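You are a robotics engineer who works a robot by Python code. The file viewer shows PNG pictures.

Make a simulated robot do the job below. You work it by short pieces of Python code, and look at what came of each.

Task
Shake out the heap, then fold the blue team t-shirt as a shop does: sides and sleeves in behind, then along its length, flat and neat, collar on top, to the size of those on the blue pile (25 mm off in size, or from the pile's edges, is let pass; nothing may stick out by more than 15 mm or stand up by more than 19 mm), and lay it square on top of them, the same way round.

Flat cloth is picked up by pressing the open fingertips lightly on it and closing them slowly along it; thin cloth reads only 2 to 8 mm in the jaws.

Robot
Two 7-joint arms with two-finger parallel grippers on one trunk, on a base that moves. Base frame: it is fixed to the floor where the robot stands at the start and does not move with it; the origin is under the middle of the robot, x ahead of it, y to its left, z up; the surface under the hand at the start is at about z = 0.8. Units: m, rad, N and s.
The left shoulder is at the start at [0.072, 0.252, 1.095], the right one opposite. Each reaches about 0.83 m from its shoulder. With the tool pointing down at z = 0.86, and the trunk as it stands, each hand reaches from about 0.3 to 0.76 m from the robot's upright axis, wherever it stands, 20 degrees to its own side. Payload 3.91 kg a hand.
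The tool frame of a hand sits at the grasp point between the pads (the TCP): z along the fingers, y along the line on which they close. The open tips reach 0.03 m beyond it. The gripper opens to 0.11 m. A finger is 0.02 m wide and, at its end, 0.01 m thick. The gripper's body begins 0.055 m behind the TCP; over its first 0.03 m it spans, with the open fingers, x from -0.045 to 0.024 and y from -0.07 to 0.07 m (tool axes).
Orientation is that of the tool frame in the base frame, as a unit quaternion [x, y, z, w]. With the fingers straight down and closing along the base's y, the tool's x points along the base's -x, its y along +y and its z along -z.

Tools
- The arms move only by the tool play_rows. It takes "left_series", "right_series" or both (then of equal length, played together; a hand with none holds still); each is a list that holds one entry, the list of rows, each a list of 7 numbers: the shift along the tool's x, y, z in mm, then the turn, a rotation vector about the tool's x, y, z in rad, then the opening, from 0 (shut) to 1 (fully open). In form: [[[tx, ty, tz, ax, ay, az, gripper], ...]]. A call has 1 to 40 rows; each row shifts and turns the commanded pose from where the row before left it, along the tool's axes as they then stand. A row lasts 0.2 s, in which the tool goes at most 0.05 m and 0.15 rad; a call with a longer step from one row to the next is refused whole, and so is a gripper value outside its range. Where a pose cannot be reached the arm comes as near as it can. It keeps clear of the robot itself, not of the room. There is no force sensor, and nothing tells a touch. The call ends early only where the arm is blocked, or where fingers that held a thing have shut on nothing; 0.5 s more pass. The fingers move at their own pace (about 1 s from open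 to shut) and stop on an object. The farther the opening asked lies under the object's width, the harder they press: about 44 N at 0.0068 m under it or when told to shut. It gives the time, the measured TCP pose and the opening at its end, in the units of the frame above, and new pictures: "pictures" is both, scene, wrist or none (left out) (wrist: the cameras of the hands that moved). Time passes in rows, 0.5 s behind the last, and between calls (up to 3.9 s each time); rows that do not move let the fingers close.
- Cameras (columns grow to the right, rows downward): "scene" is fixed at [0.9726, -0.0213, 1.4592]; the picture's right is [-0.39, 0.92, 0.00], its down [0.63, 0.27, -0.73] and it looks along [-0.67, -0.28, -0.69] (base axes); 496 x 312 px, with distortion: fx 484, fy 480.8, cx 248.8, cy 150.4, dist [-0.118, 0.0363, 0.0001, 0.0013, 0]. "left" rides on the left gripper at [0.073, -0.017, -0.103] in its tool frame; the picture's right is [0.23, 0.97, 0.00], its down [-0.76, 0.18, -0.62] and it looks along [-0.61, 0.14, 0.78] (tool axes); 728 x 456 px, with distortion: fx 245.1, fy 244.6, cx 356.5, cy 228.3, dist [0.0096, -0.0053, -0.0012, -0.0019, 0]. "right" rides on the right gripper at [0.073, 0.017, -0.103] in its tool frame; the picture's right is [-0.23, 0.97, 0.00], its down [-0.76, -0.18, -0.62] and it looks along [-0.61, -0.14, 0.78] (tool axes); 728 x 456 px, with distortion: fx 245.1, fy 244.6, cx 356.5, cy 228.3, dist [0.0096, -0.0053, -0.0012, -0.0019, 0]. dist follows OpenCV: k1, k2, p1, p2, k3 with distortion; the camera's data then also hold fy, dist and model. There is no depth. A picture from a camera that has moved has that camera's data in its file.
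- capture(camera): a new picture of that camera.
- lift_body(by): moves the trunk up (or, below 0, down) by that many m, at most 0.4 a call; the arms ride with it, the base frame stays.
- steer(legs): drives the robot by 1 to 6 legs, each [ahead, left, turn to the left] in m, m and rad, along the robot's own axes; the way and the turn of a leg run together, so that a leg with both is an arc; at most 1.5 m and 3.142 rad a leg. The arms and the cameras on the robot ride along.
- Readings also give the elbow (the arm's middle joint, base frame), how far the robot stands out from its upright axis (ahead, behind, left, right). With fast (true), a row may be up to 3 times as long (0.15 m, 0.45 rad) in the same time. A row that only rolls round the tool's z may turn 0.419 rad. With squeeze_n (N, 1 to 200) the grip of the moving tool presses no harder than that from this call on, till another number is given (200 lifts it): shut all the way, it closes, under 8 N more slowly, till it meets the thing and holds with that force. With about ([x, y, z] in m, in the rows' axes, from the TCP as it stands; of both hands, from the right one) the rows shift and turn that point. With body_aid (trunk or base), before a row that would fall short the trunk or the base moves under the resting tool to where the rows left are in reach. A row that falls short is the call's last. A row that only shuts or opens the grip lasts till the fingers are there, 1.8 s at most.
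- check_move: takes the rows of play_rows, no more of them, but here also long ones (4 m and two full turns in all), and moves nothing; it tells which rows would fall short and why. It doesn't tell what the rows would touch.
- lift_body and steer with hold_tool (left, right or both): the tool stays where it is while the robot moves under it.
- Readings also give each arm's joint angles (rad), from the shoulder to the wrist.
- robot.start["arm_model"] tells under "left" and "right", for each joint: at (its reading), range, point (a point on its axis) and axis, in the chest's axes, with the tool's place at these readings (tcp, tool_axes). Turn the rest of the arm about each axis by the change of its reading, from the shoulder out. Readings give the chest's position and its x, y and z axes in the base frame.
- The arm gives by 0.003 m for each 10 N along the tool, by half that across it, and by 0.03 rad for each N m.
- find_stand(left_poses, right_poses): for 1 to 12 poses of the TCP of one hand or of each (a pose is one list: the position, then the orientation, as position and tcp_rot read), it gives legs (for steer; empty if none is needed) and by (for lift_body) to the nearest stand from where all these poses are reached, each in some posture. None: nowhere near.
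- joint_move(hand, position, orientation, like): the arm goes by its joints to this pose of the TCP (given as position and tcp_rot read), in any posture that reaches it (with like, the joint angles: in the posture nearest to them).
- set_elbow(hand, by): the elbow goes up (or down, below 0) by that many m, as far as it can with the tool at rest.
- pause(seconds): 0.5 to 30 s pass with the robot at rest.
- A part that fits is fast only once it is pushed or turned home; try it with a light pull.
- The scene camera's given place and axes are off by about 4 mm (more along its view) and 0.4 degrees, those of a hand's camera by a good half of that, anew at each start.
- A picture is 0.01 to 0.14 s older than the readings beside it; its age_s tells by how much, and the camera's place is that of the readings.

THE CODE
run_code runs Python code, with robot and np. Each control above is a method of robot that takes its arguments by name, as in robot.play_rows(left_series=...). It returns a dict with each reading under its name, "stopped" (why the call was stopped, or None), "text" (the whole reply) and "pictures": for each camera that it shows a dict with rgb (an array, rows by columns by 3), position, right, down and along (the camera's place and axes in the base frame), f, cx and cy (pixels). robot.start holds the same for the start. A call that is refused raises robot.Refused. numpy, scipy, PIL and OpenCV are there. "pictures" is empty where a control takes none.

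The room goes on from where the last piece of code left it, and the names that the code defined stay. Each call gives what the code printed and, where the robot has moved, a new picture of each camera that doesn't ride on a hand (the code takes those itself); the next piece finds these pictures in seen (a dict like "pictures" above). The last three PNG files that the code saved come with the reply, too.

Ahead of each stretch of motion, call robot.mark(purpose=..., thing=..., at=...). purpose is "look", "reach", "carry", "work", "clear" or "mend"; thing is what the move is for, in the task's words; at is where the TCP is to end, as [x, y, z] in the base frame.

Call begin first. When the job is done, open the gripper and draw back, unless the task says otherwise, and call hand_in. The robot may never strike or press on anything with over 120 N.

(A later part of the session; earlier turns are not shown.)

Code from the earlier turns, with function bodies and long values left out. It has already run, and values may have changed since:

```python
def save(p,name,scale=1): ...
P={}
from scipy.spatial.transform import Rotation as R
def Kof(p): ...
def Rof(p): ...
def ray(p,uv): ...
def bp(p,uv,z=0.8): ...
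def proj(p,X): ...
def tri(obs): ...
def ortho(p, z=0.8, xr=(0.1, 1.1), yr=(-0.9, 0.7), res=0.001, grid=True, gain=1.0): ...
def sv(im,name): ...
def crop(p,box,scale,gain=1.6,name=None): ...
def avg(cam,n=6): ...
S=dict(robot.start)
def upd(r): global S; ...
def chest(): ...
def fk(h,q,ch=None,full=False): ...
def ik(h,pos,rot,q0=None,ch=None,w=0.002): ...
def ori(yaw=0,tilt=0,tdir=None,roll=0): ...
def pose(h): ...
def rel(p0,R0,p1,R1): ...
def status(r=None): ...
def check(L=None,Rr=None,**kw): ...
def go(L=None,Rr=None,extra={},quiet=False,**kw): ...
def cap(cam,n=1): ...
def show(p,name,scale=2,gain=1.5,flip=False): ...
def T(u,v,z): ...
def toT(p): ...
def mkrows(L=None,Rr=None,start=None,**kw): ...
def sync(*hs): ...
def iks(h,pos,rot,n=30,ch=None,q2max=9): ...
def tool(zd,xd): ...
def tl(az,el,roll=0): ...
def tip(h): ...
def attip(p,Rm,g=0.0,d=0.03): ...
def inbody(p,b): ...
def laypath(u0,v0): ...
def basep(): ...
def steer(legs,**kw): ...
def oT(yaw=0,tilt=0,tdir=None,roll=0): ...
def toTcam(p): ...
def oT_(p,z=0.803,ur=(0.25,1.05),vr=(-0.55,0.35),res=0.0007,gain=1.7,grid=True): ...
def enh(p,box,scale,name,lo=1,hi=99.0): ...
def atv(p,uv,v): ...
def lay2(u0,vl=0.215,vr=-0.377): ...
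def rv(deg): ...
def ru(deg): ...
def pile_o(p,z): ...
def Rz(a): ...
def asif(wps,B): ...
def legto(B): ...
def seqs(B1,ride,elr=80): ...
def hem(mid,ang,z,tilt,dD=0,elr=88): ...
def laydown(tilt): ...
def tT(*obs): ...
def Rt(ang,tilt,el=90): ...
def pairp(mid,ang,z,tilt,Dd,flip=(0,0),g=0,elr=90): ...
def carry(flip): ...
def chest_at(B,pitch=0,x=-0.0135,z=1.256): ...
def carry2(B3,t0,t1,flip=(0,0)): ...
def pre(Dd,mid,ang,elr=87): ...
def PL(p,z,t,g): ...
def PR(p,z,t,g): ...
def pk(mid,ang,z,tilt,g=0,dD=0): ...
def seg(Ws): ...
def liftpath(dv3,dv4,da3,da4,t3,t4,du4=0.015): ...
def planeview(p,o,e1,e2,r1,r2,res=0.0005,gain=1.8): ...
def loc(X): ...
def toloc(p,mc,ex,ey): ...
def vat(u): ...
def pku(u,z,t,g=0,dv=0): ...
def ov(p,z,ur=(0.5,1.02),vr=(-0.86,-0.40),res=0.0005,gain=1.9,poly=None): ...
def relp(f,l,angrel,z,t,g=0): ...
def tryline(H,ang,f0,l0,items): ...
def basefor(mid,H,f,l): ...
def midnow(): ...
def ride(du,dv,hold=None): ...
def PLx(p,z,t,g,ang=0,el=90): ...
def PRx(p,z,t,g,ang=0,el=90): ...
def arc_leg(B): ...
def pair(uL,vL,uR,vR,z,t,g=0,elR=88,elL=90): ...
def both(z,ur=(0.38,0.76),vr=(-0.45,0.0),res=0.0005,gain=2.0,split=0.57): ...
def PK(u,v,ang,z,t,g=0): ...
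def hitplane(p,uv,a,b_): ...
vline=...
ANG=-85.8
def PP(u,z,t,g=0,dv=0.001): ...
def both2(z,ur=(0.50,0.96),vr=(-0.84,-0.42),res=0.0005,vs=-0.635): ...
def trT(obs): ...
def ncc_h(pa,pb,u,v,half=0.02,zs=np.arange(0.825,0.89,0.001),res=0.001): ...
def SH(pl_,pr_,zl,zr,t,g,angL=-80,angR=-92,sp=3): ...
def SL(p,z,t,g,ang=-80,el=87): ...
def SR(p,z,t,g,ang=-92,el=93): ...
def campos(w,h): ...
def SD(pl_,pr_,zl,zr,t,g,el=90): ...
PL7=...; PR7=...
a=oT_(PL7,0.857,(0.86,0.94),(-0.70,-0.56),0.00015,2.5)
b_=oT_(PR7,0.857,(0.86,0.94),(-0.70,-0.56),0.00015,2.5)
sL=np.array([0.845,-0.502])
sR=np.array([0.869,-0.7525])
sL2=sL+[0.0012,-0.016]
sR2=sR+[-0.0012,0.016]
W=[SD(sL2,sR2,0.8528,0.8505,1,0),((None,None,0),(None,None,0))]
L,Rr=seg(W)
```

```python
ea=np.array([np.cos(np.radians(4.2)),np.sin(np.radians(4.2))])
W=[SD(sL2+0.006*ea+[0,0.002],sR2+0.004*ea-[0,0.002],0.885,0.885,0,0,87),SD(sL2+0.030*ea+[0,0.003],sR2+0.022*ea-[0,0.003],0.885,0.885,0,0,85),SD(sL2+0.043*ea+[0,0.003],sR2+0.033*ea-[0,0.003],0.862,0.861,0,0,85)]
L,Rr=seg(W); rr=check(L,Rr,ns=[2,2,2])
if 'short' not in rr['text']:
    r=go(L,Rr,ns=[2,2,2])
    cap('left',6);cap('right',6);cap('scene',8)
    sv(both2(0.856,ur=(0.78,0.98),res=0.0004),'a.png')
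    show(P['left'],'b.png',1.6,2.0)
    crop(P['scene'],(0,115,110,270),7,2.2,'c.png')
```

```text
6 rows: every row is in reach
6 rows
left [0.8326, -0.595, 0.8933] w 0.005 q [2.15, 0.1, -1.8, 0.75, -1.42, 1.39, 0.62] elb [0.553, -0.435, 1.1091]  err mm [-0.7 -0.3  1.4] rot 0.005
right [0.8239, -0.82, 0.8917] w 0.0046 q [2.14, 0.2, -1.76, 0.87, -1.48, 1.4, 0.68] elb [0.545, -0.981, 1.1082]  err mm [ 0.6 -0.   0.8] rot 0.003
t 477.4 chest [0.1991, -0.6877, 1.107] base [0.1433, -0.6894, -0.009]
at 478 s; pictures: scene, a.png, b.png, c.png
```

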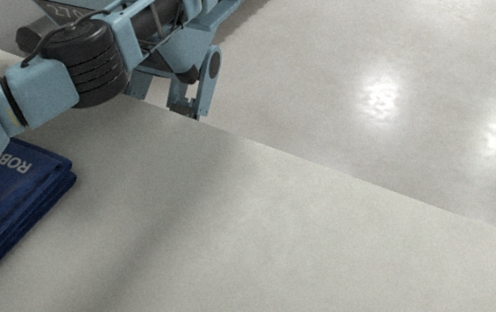

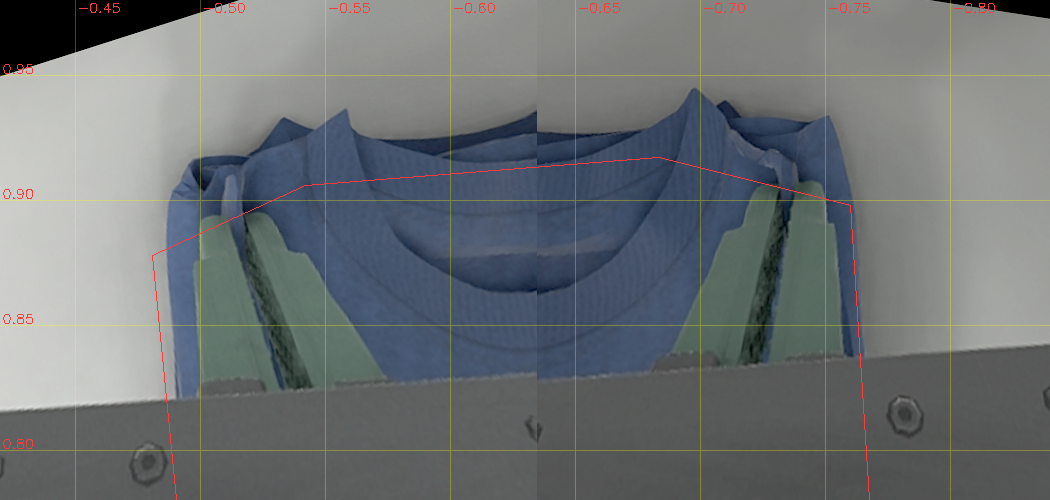

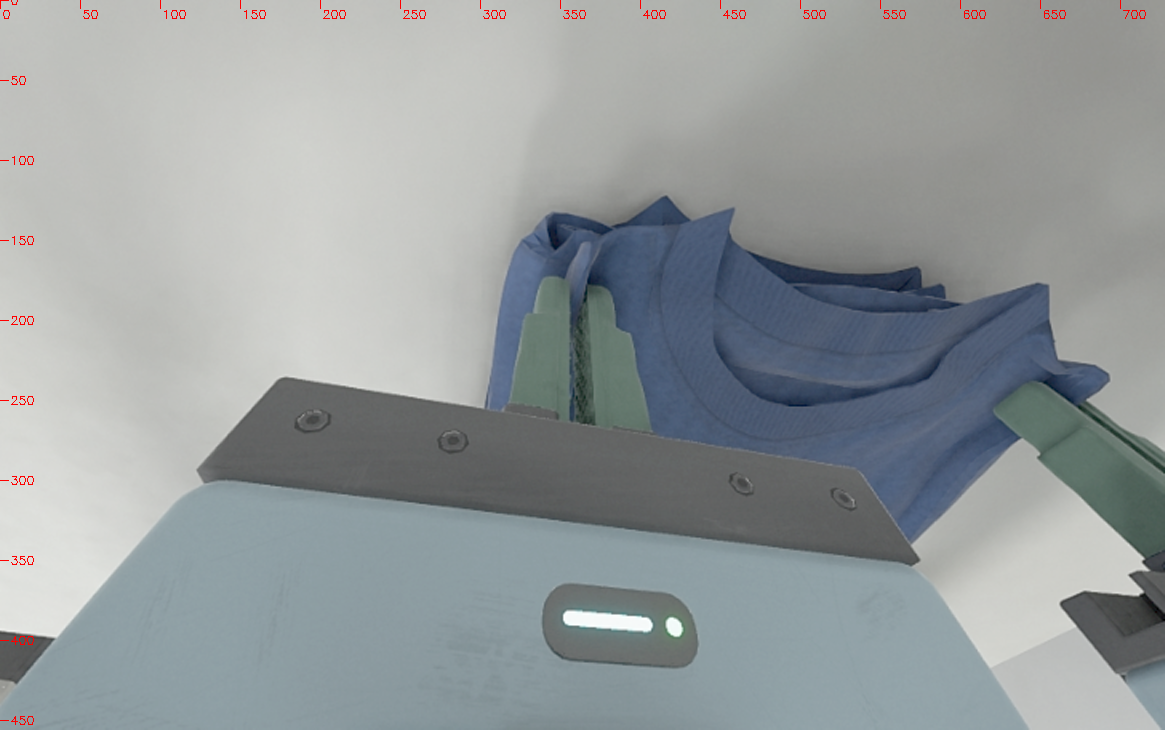

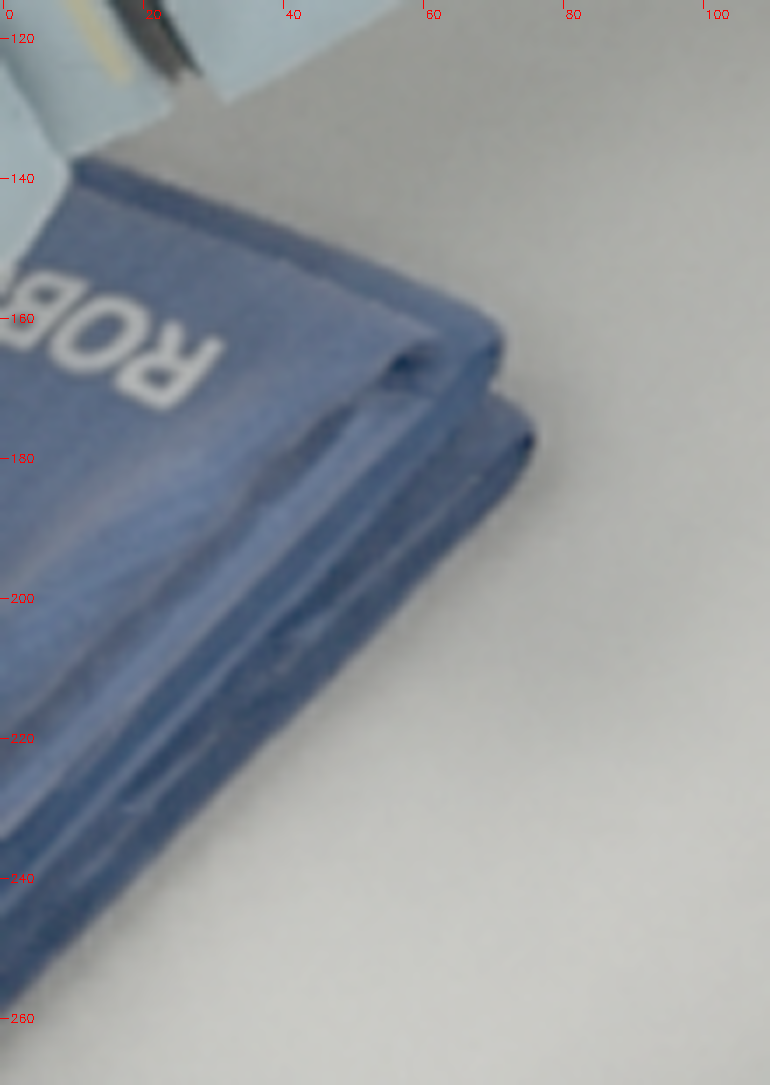

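```python
eL=sL2+0.047*ea+[0,0.003]; eR=sR2+0.038*ea-[0,0.003]
W=[SD(eL,eR,0.862,0.861,0,0,85),SD(eL+[0,0.009],eR-[0,0.009],0.862,0.861,0,0.18,85),SD(eL+[-0.002,0.032],eR-[0,0.032],0.864,0.863,0,0.18,85),SD(eL+[-0.02,0.03],eR-[0.02,0.03],0.93,0.93,0,0.3,86)]
L,Rr=seg(W); rr=check(L,Rr,ns=[1,2,2,2])
robot.mark(purpose="clear",thing="shoulders of the folded blue t-shirt",at=[float(x) for x in W[-1][1][0]])
if 'short' not in rr['text']:
    r=go(L,Rr,ns=[1,2,2,2])
    cap('left',8);cap('right',8);cap('scene',8)
    PL8,PR8,PS8=P['left'],P['right'],P['scene']
    sv(both2(0.856,ur=(0.76,0.98),res=0.0004),'a.png')
    crop(PL8,(340,40,728,280),3,2.2,'b.png'); crop(PR8,(0,40,390,280),3,2.2,'c.png')
```

```text
7 rows: every row is in reach
7 rows
left [0.82, -0.5632, 0.9614] w 0.0333 q [2.26, 0.22, -1.76, 0.9, -1.39, 1.5, 0.65] elb [0.547, -0.395, 1.148]  err mm [-0.8 -0.2  1.5] rot 0.006
right [0.8065, -0.8485, 0.9607] w 0.0326 q [2.26, 0.32, -1.72, 1.02, -1.44, 1.51, 0.71] elb [0.535, -1.0201, 1.145]  err mm [ 0.5 -0.5  0.8] rot 0.007
t 479.5 chest [0.1994, -0.6877, 1.1069] base [0.1432, -0.6894, -0.009]
at 480 s; pictures: scene, a.png, b.png, c.png
```

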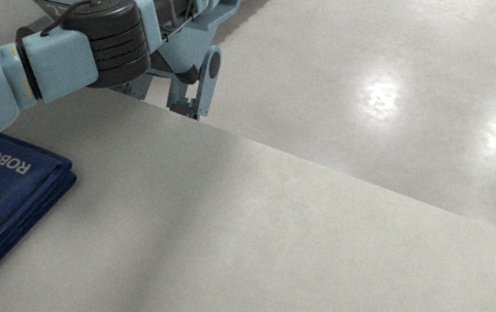

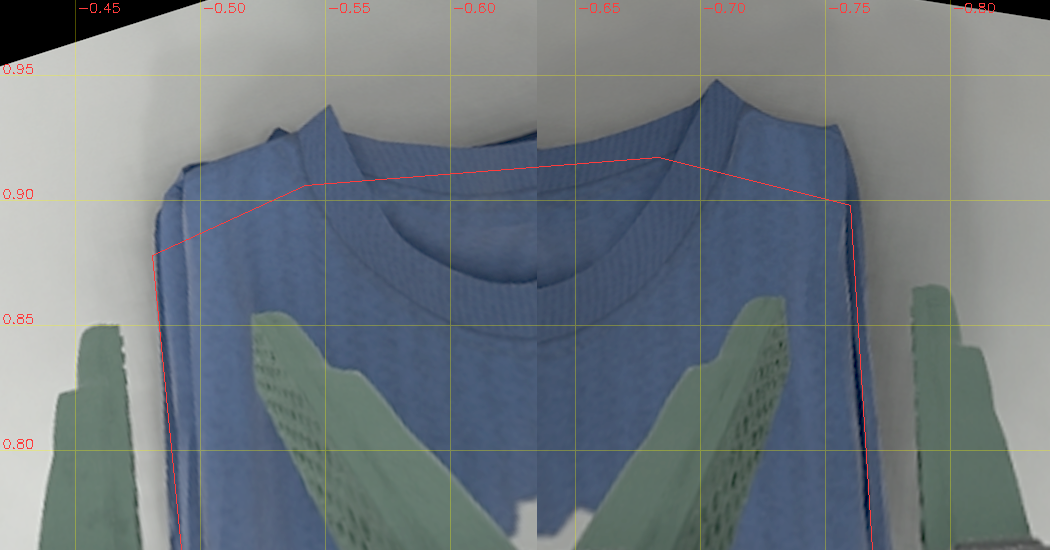

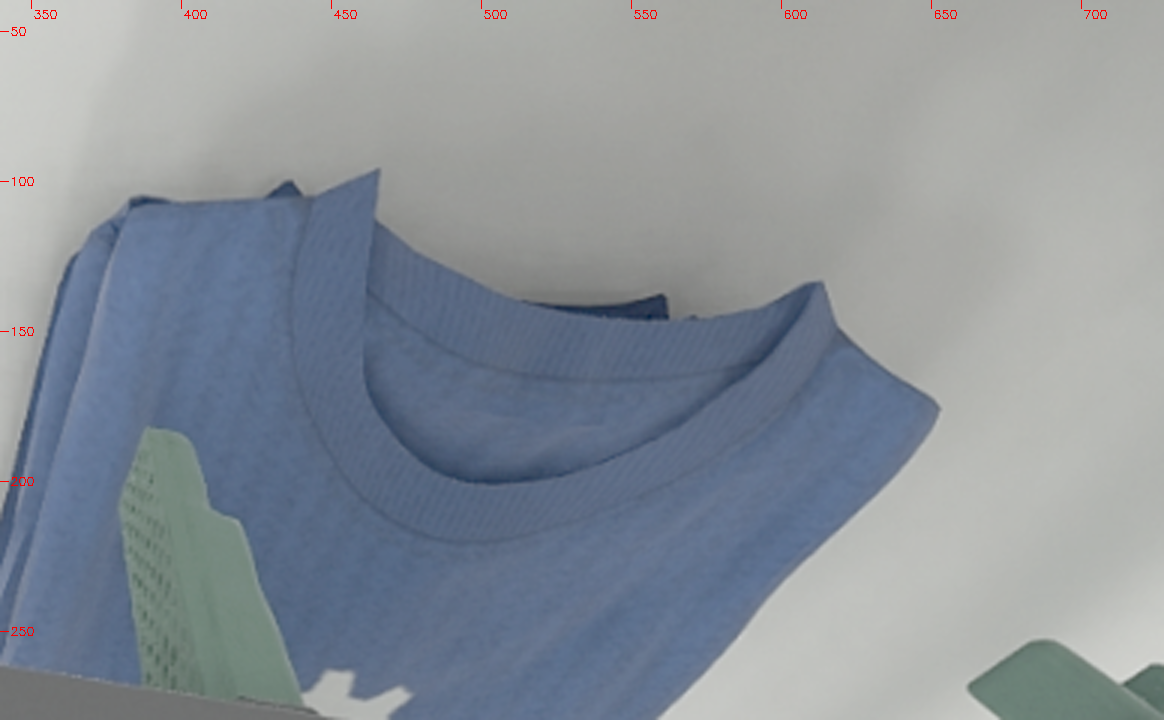

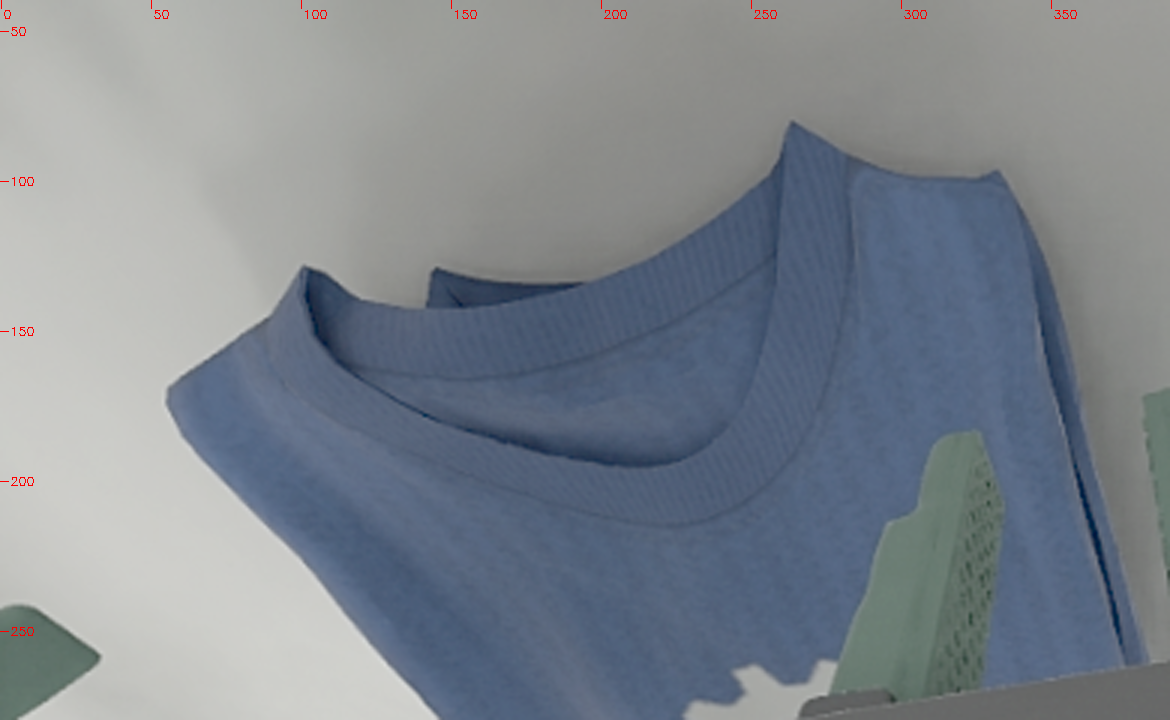

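```python
print(toT(bp(PS8,[(61.5,163)],0.855)[0]))
W=[PP(0.74,0.96,3,0.36,dv=0.0),PP(0.612,0.90,9,0.36,dv=0.0)]
# turn the hands evenly over the whole way
def midR(Ra,Rb,f): return Ra@R.from_rotvec(f*R.from_matrix(Ra.T@Rb).as_rotvec()).as_matrix()
W[0]=tuple((W[0][i][0],midR(pose(h)[1],W[1][i][1],0.5),0.36) for i,h in enumerate(('left','right')))
L,Rr=seg(W); rr=check(L,Rr,ns=[6,6])
robot.mark(purpose="mend",thing="fold of the blue t-shirt",at=[float(x) for x in PP(0.612,0.847,9,0.36)[1][0]])
if 'short' not in rr['text']:
    r=go(L,Rr,ns=[6,6])
    cap('left',6);cap('right',6)
    sv(both2(0.858,ur=(0.52,0.80),res=0.0004),'a.png')
```

```text
[ 0.59578952 -0.51149775  0.855     ]
14 rows: every row is in reach
14 rows
left [0.544, -0.588, 0.9304] w 0.0393 q [2.37, 0.57, -1.77, 2.25, -1.58, 1.4, 0.09] elb [0.5079, -0.2831, 1.1681]  err mm [-1.5 -0.1  0.8] rot 0.004
right [0.5412, -0.8061, 0.9294] w 0.0386 q [2.32, 0.62, -1.73, 2.27, -1.61, 1.45, 0.11] elb [0.4949, -1.1111, 1.1551]  err mm [ 0.6 -0.4 -0.2] rot 0.006
t 483.0 chest [0.2001, -0.6878, 1.105] base [0.1433, -0.6894, -0.009]
at 483 s; pictures: scene, a.png
```

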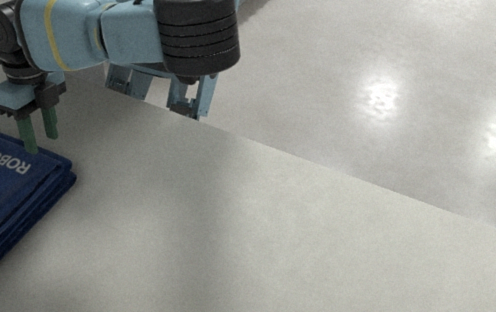

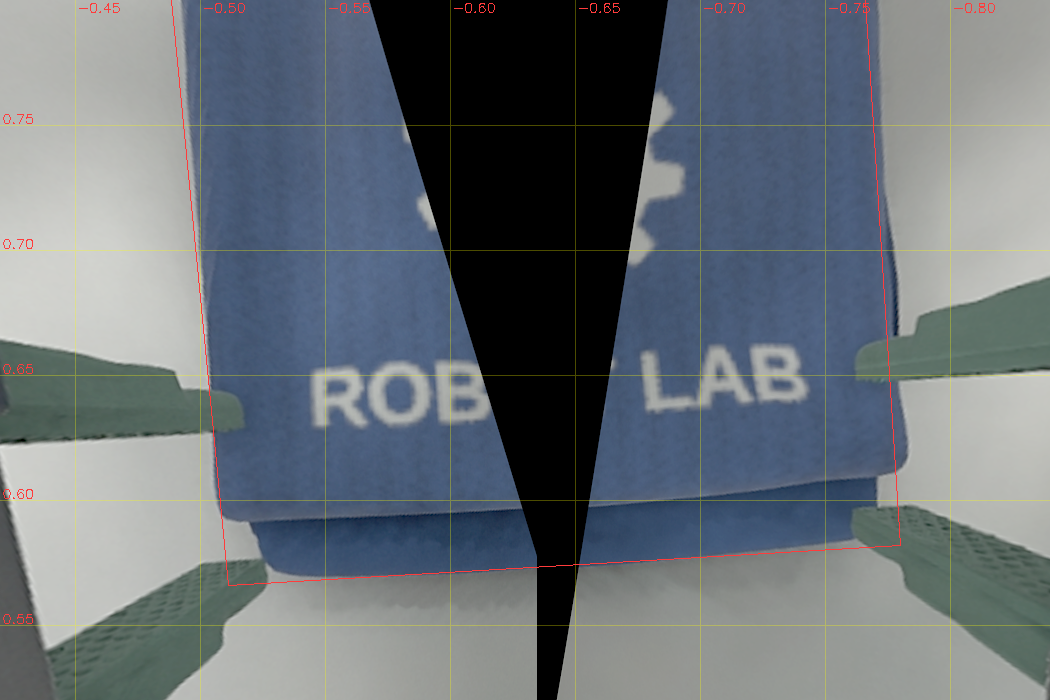

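```python
W=[PP(0.611,0.8465,9,0.36,dv=0.0),PP(0.6265,0.848,11,0,dv=0.0),((None,None,0),(None,None,0))]
L,Rr=seg(W); r=go(L,Rr,ns=[3,6,1])
if S['left_grip_width']>0.005 and S['right_grip_width']>0.005:
    W=[PP(0.620,0.857,13,0,dv=0.0),PP(0.596,0.857,18,0,dv=0.0)]
    L,Rr=seg(W); r=go(L,Rr,ns=[2,4])
cap('left',4);cap('right',4);cap('scene',8)
sv(both2(0.858,ur=(0.52,0.98)),'a.png')
crop(P['scene'],(0,115,110,270),7,2.2,'c.png')
```

```text
10 rows
left [0.5561, -0.5897, 0.8813] w 0.0085 q [2.27, 0.56, -1.86, 2.22, -1.76, 1.34, 0.11] elb [0.5161, -0.289, 1.141]  err mm [-2.9 -1.5  3.9] rot 0.007
right [0.5528, -0.8061, 0.8788] w 0.0072 q [2.24, 0.6, -1.83, 2.24, -1.78, 1.38, 0.13] elb [0.502, -1.106, 1.1299]  err mm [-1.3 -0.1  1.4] rot 0.005
t 485.2 chest [0.1983, -0.6881, 1.1066] base [0.1432, -0.6894, -0.009]
6 rows
left [0.5247, -0.5876, 0.8872] w 0.0076 q [2.29, 0.55, -1.87, 2.4, -1.91, 1.4, 0.32] elb [0.516, -0.291, 1.1461]  err mm [-0.2 -0.1  1.7] rot 0.008
right [0.5207, -0.8057, 0.8853] w 0.0068 q [2.25, 0.58, -1.84, 2.41, -1.92, 1.45, 0.33] elb [0.5042, -1.1019, 1.134]  err mm [ 0.8 -0.5 -0.2] rot 0.002
t 486.7 chest [0.1997, -0.6879, 1.1065] base [0.1433, -0.6894, -0.009]
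at 487 s; pictures: scene, a.png, c.png
```

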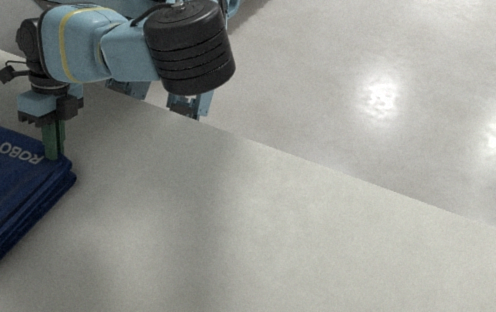

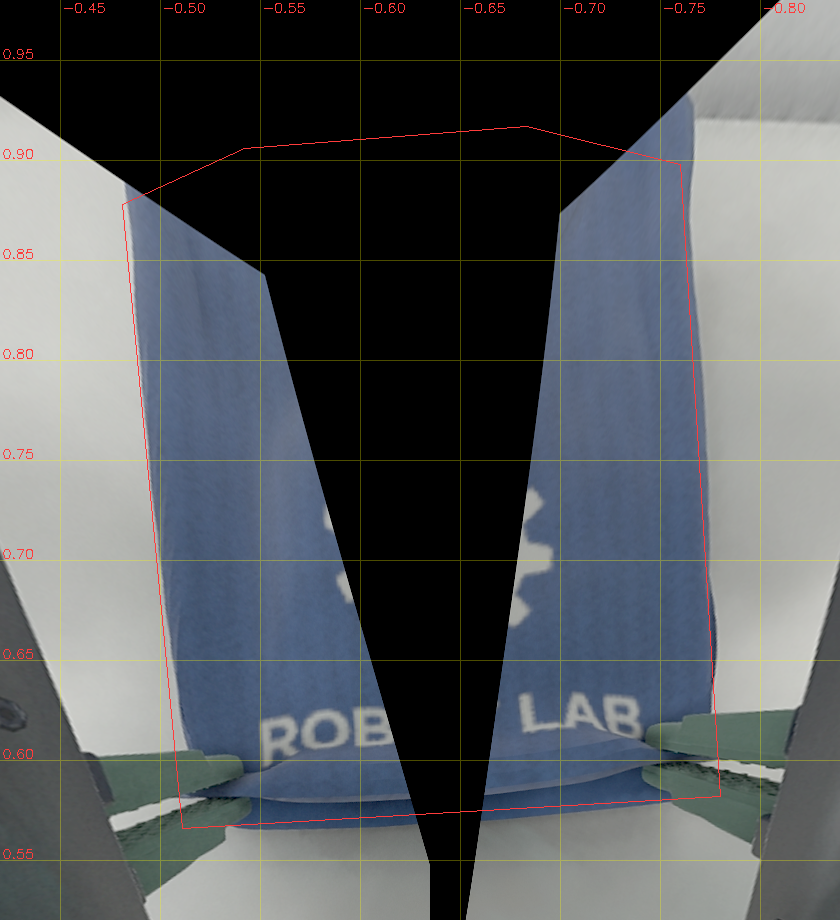

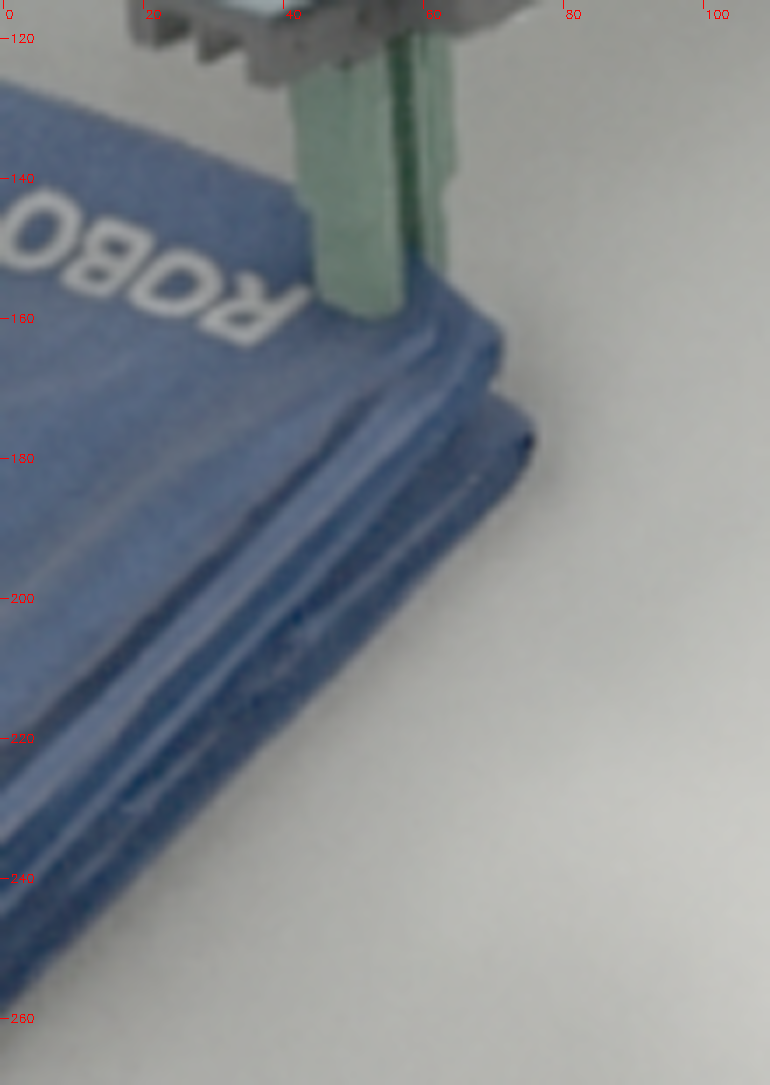

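```python
def up2(u,z,sp,g,t=5):
    e=np.array([np.cos(np.radians(ANG)),np.sin(np.radians(ANG))])*0.218/2; m=np.array([u,vline(u)])
    return PLx(m-e,z,t,g,ANG,90-sp),PRx(m+e,z,t,g,ANG,90+sp)
W=[PP(0.585,0.859,14,0.25,dv=0.0),PP(0.576,0.875,10,0.25,dv=0.0),up2(0.62,0.96,4,0.3),up2(0.76,1.08,14,0.5)]
robot.mark(purpose="clear",thing="folded blue t-shirt",at=[float(x) for x in W[-1][1][0]])
L,Rr=seg(W); rr=check(L,Rr,ns=[2,1,2,4])
if 'short' not in rr['text']:
    r=go(L,Rr,ns=[2,1,2,4])
    cap('left',8);cap('right',8);cap('scene',10)
    PL9,PR9,PS9=P['left'],P['right'],P['scene']
    sv(both2(0.858,ur=(0.52,0.98)),'a.png')
    show(P['left'],'b.png',1.6,2.0)
    crop(P['scene'],(0,115,110,270),7,2.2,'c.png')
```

```text
11 rows: every row is in reach
11 rows
left [0.6955, -0.5832, 1.1099] w 0.0546 q [2.46, 0.52, -1.52, 1.49, -1.2, 1.57, -0.57] elb [0.5028, -0.299, 1.2069]  err mm [-0.7  0.8  0.9] rot 0.007
right [0.6917, -0.817, 1.1093] w 0.0548 q [2.44, 0.56, -1.48, 1.51, -1.23, 1.6, -0.55] elb [0.4927, -1.093, 1.1992]  err mm [ 0.8 -0.5  0.3] rot 0.005
t 489.8 chest [0.1998, -0.6879, 1.1064] base [0.1433, -0.6894, -0.009]
at 490 s; pictures: scene, a.png, b.png, c.png
```

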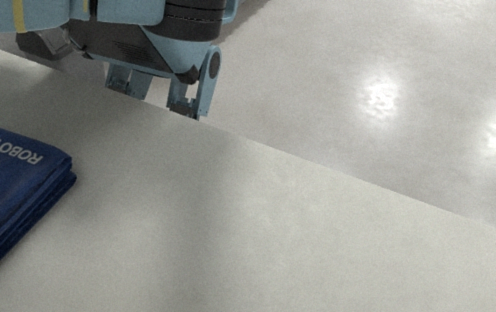

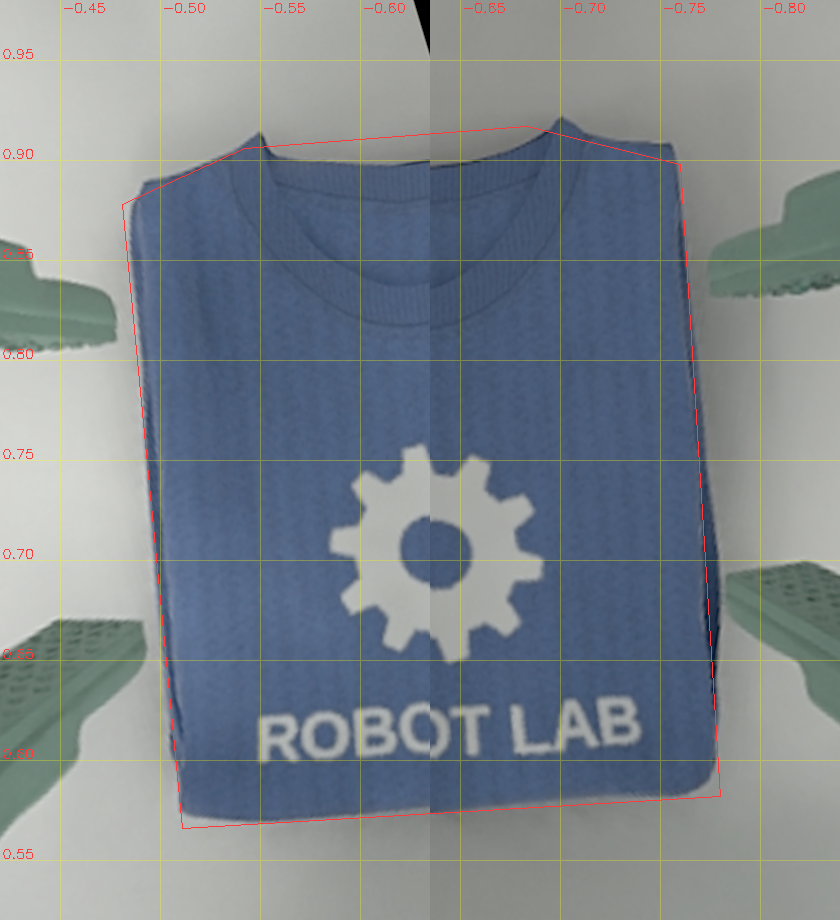

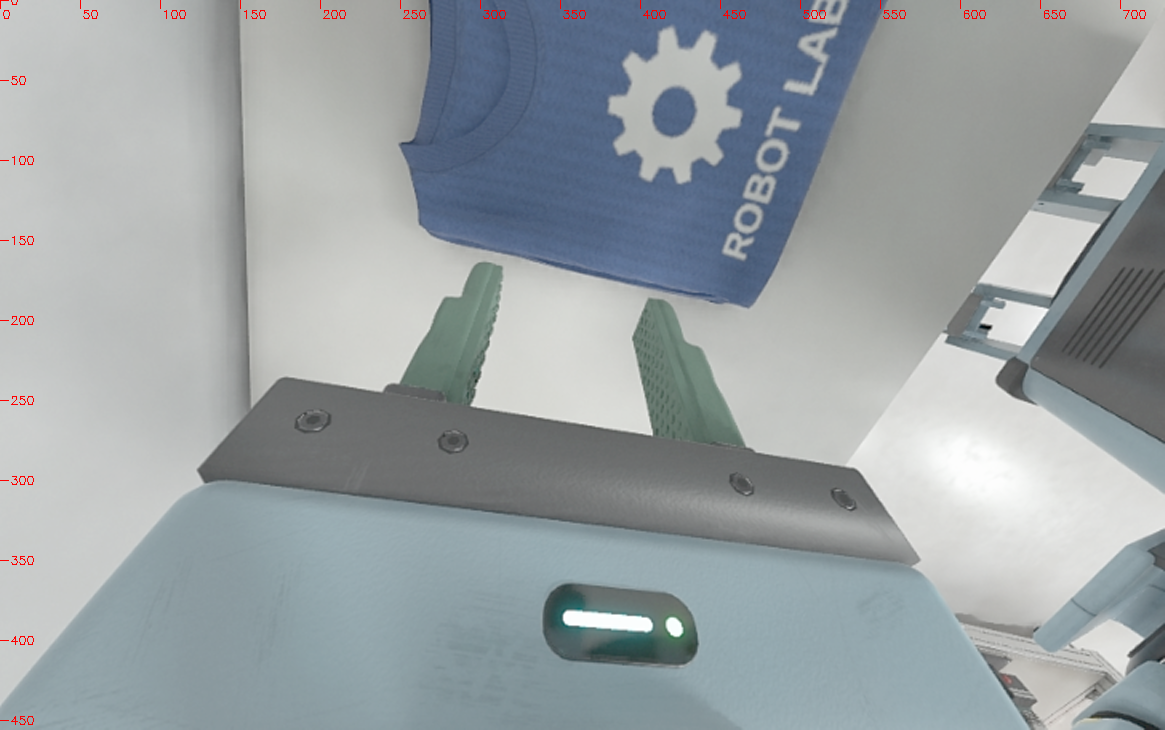

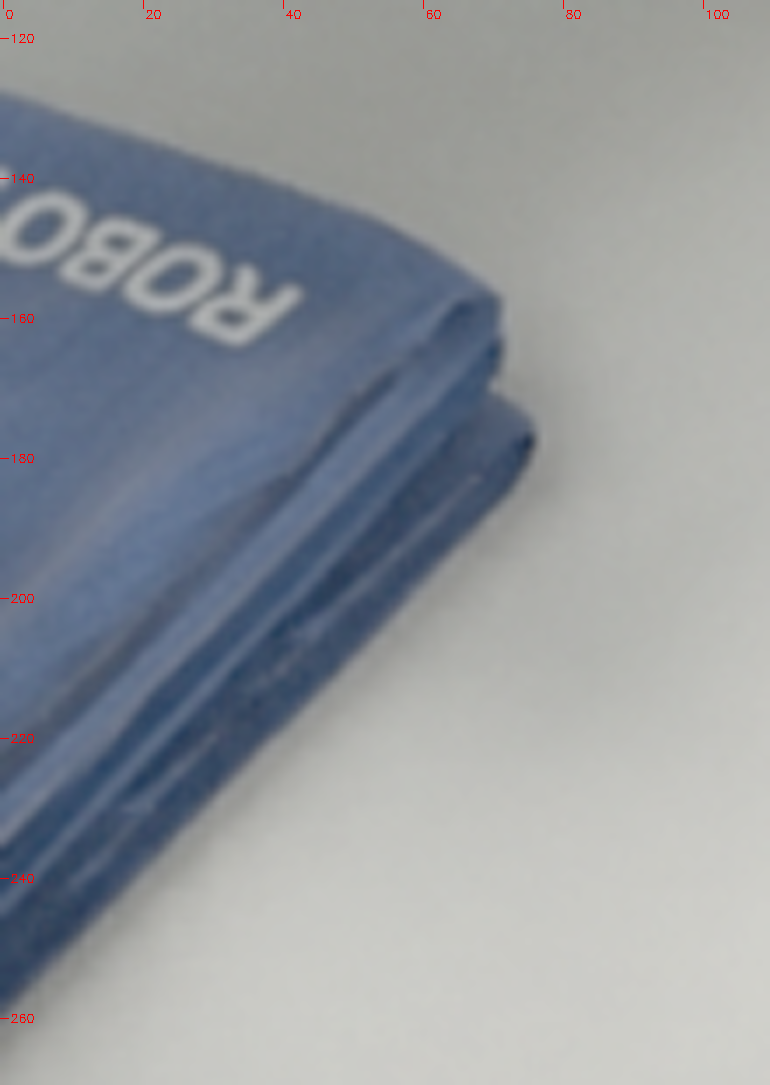

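```python
crop(PL9,(400,0,560,200),6,2.0,'b.png')
crop(PS9,(0,120,80,185),14,2.2,'a.png')
show(PR9,'c.png',1.6,2.0)
```

```text
at 490 s; pictures: b.png, a.png, c.png
```

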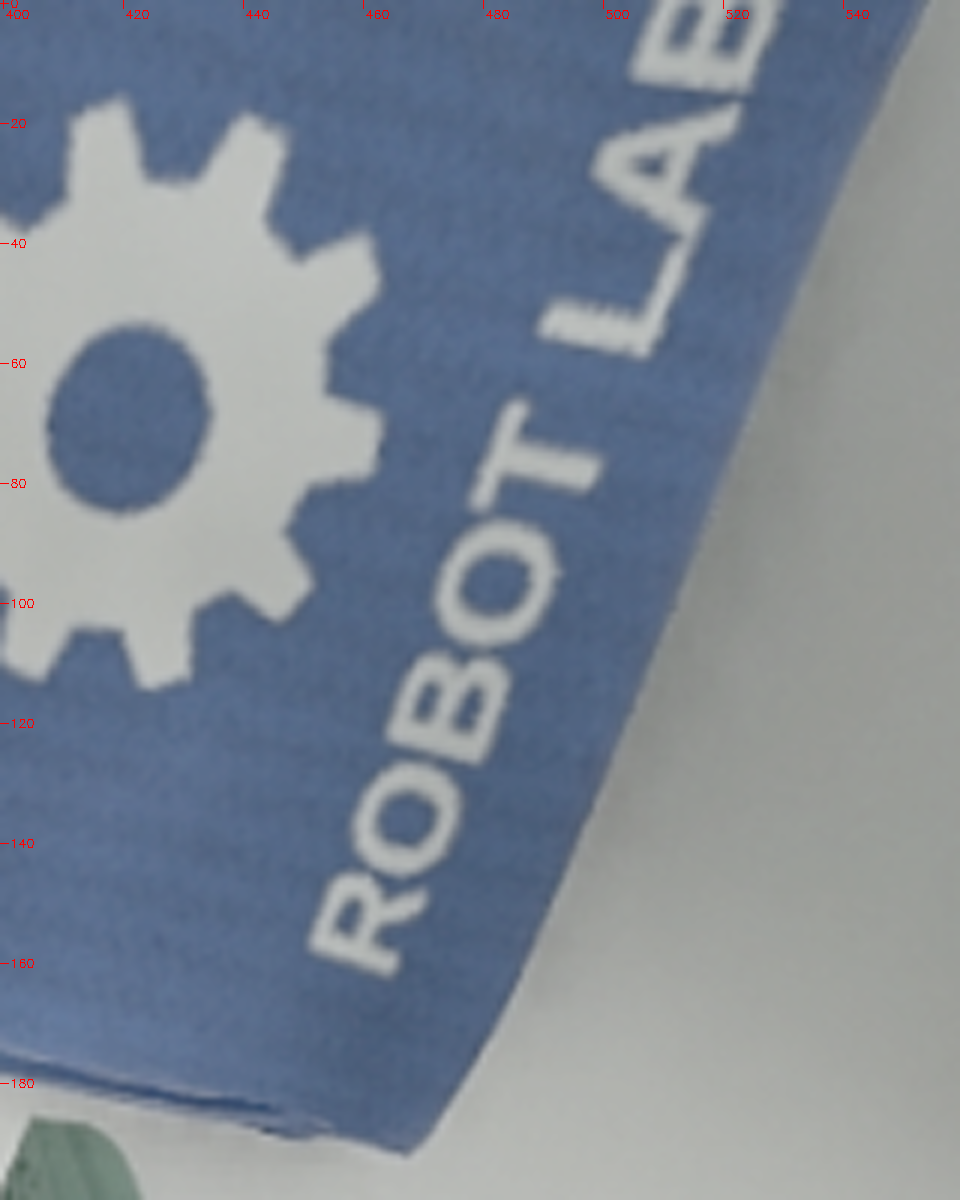

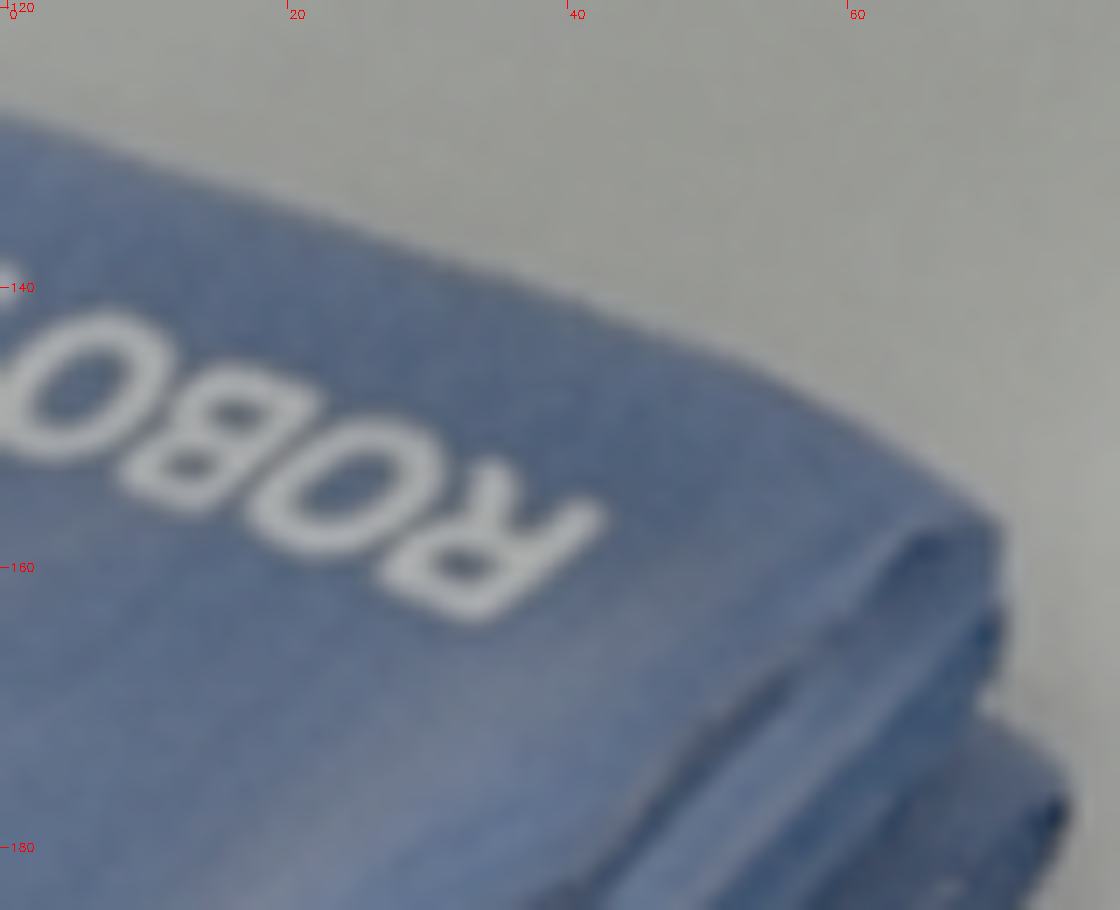

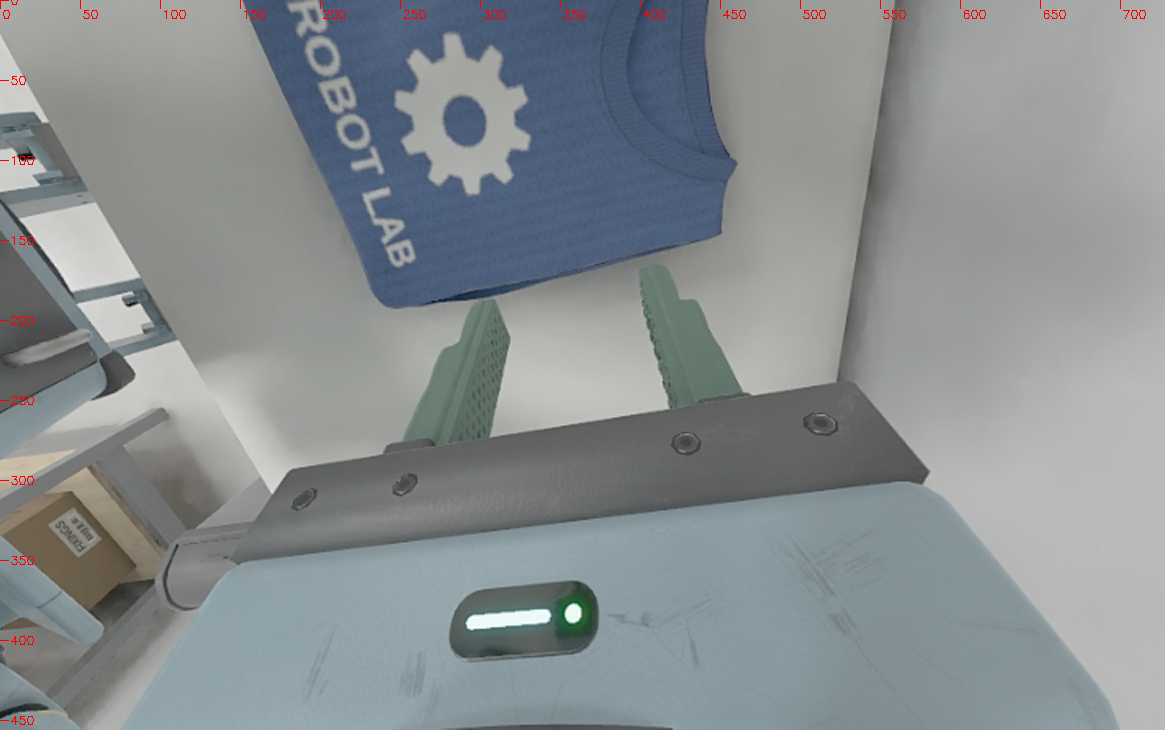

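```python
ref=[]
for nm,l_,s_ in [('R hole',(459,151.5),(32.7,160)),('R foot',(465,161.5),(42,156)),('O1',(467,136),(24,154.3)),('B top',(471.5,117),(12.5,153)),('B bot',(478,118.5),(16.3,149)),('O2',(482,97),(5.3,147.2)),('corner',(467.5,192),(70.5,156.5))]:
    t_=trT([(PL9,l_),(PS9,s_)]); ref.append(t_[0]); print(nm,t_)
from scipy import ndimage as ndi
def hmap(pa,pb,ur,vr,zs,res=0.001,dus=(-0.003,-0.002,-0.001,0,0.001,0.002,0.003),win=9,du_fix=None):
    def prep(p,z,du=0):
        a=oT_(p,z,(ur[0]+du,ur[1]+du+1e-9),vr,res,1.0,False).astype(float); m=a.sum(2)>20
        g=np.log(a.mean(2)+5); g=ndi.gaussian_filter(g,0.7)-ndi.gaussian_filter(g,4); g=g/np.sqrt(ndi.gaussian_filter(g*g,5)+1e-6); return g*m,m
    best={}
    for du in ([du_fix] if du_fix is not None else dus):
        C=[]
        for z in zs:
            a,ma=prep(pa,z); b_,mb=prep(pb,z,du); n=min(a.shape[0],b_.shape[0]); a,b_,ma,mb=a[:n],b_[:n],ma[:n],mb[:n]
            c=ndi.gaussian_filter(a*b_,win)/np.sqrt(ndi.gaussian_filter(a*a,win)*ndi.gaussian_filter(b_*b_,win)+1e-9); c[~(ma&mb)]=-1; C.append(c)
        C=np.array(C); best[du]=(zs[C.argmax(0)],C.max(0))
    return best
ur=(0.56,0.93);vr=(-0.79,-0.48);zs=np.arange(0.83,0.89,0.001)
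bb=hmap(PL9,PR9,ur,vr,zs,win=7)
print({k:round(float(np.mean(v[1][v[1]>-1])),3) for k,v in bb.items()})
n=min(v[0].shape[0] for v in bb.values())
Cs=np.array([v[1][:n] for v in bb.values()]); Zs=np.array([v[0][:n] for v in bb.values()]); k=Cs.argmax(0)
Zm=np.take_along_axis(Zs,k[None],0)[0]; Cm=Cs.max(0)
print('     '+' '.join('%6.2f'%v for v in np.arange(-0.51,-0.771,-0.02)))
for u in np.arange(0.91,0.575,-0.015):
    i=int((ur[1]-u)/0.001); print('%.3f'%u,' '.join(('%6.0f'%((Zm[i,int((vr[1]-v)/0.001)]-0.8)*1000) if Cm[i,int((vr[1]-v)/0.001)]>0.45 else '     .') for v in np.arange(-0.51,-0.771,-0.02)))
```

```text
R hole (array([ 0.6166, -0.5606,  0.8596]), [[-1.1, -0.6], [0.7, -0.8]])
R foot (array([ 0.6025, -0.5505,  0.862 ]), [[-0.8, -0.4], [0.5, -0.6]])
O1 (array([ 0.6165, -0.5823,  0.8637]), [[-0.9, -0.5], [0.5, -0.6]])
B top (array([ 0.6228, -0.6058,  0.8627]), [[-1.7, -0.9], [1.0, -1.0]])
B bot (array([ 0.6132, -0.6064,  0.8639]), [[-1.1, -0.6], [0.6, -0.7]])
O2 (array([ 0.6196, -0.6309,  0.8624]), [[-0.9, -0.5], [0.5, -0.5]])
corner (array([ 0.5737, -0.5098,  0.8542]), [[-0.4, -0.2], [0.2, -0.4]])
{-0.003: 0.722, -0.002: 0.645, -0.001: 0.496, 0: 0.373, 0.001: 0.303, 0.002: 0.276, 0.003: 0.262}
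      -0.51  -0.53  -0.55  -0.57  -0.59  -0.61  -0.63  -0.65  -0.67  -0.69  -0.71  -0.73  -0.75  -0.77
0.910      .      .      .      .     30     40     30     30      .      .      .      .      .      .
0.895      .      .      .      .      .     51     49      .      .      .      .      .      .      .
0.880      .      .      .      .      .     53     50     48      .      .      .      .      .      .
0.865      .      .      .      .      .     51     50     48      .      .      .      .      .      .
0.850      .      .      .      .     48     48     47     44      .      .      .      .      .      .
0.835      .      .      .      .     49     49     51     52      .      .      .      .      .      .
0.820      .      .      .      .     50     50     53     54      .      .      .      .      .      .
0.805      .      .      .      .     52     52     56     55      .      .      .      .      .      .
0.790      .      .      .      .     53     56     58     57     54      .      .      .      .      .
0.775      .      .      .      .     58     59     59     58     56      .      .      .      .      .
0.760      .      .      .      .     61     60     58     56     55      .      .      .      .      .
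0.745      .      .      .      .     63     60     57     55     54      .      .      .      .      .
0.730      .      .      .      .     63     61     55     53     54     55      .      .      .      .
0.715      .      .      .      .     64     58     55     52     55     56      .      .      .      .
0.700      .      .      .      .     63     56     54     52     55     57      .      .      .      .
0.685      .      .      .      .     63     60     53     53     56     58      .      .      .      .
0.670      .      .      .      .     61     59     56     56     57     60      .      .      .      .
0.655      .      .      .     56     59     59     56     56     58     61     59      .      .      .
0.640      .      .      .     56     59     59     56     55     58     60     58      .      .      .
0.625      .      .      .     58     58     56     55     56     59     60     59     55      .      .
0.610      .      .     58     58     58     57     56     57     60     61     61     57      .      .
0.595      .      .      .     59     59     59     59     61     62     62     64     34      .      .
0.580      .      .      .     64     64     62     60     60     60     58     54     46      .      .
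at 490 s; pictures: none, as the robot has not moved
```

```python
bb=hmap(PL9,PR9,ur,vr,zs,win=6,dus=(-0.007,-0.006,-0.005,-0.004,-0.003,-0.002))
print({k:round(float(np.mean(v[1][v[1]>-1])),3) for k,v in bb.items()})
def table(bb,ur,vr,off=0,thr=0.45,us=np.arange(0.91,0.575,-0.015),vs=np.arange(-0.51,-0.771,-0.02)):
    n=min(v[0].shape[0] for v in bb.values())
    Cs=np.array([v[1][:n] for v in bb.values()]); Zs=np.array([v[0][:n] for v in bb.values()]); k=Cs.argmax(0)
    Zm=np.take_along_axis(Zs,k[None],0)[0]+off; Cm=Cs.max(0)
    print('     '+' '.join('%5.2f'%v for v in vs))
    for u in us:
        i=int((ur[1]-u)/0.001); print('%.3f'%u,' '.join(('%5.0f'%((Zm[i,int((vr[1]-v)/0.001)]-0.8)*1000) if Cm[i,int((vr[1]-v)/0.001)]>thr else '    .') for v in vs))
    return Zm,Cm
Zm,Cm=table(bb,ur,vr)
sv(np.hstack([oT_(PL9,0.858,(0.54,0.95),(-0.80,-0.47),0.0007,2.0),oT_(PR9,0.858,(0.54,0.95),(-0.80,-0.47),0.0007,2.0)]),'a.png')
```

```text
{-0.007: 0.334, -0.006: 0.405, -0.005: 0.531, -0.004: 0.671, -0.003: 0.734, -0.002: 0.658}
     -0.51 -0.53 -0.55 -0.57 -0.59 -0.61 -0.63 -0.65 -0.67 -0.69 -0.71 -0.73 -0.75 -0.77
0.910     .     .     .     .    30    40    30    31     .     .     .     .     .     .
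0.895     .     .     .     .     .    51    49     .     .     .     .     .     .     .
0.880     .     .     .     .     .    53    51    48     .     .     .     .     .     .
0.865     .     .     .     .     .    51    50    48     .     .     .     .     .     .
0.850     .     .     .     .    40    47    46    44     .     .     .     .     .     .
0.835     .     .     .     .    40    49    51    52     .     .     .     .     .     .
0.820     .     .     .     .    49    50    53    54     .     .     .     .     .     .
0.805     .     .     .     .    52    52    56    55     .     .     .     .     .     .
0.790     .     .     .     .    53    56    58    57    54     .     .     .     .     .
0.775     .     .     .     .    57    59    59    58    56     .     .     .     .     .
0.760     .     .     .     .    61    61    58    56    55     .     .     .     .     .
0.745     .     .     .     .    63    59    57    55    54     .     .     .     .     .
0.730     .     .     .     .    63    61    55    53    54    55     .     .     .     .
0.715     .     .     .     .    65    58    55    52    55    56     .     .     .     .
0.700     .     .     .     .    63    56    54    52    55    57     .     .     .     .
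0.685     .     .     .     .    63    60    53    53    56    58     .     .     .     .
0.670     .     .     .     .    62    59    56    56    57    61     .     .     .     .
0.655     .     .     .    56    59    59    56    56    58    61    59     .     .     .
0.640     .     .     .    56    59    59    55    55    58    61    58     .     .     .
0.625     .     .     .    58    58    56    55    55    58    60    59    54     .     .
0.610     .     .    58    58    58    56    56    57    60    61    61    56     .     .
0.595     .     .     .    59    60    60    90    61    62    63    64    34     .     .
0.580     .     .     .    66    64    62    60    60    59    57    54    34     .     .
at 490 s; pictures: a.png
```

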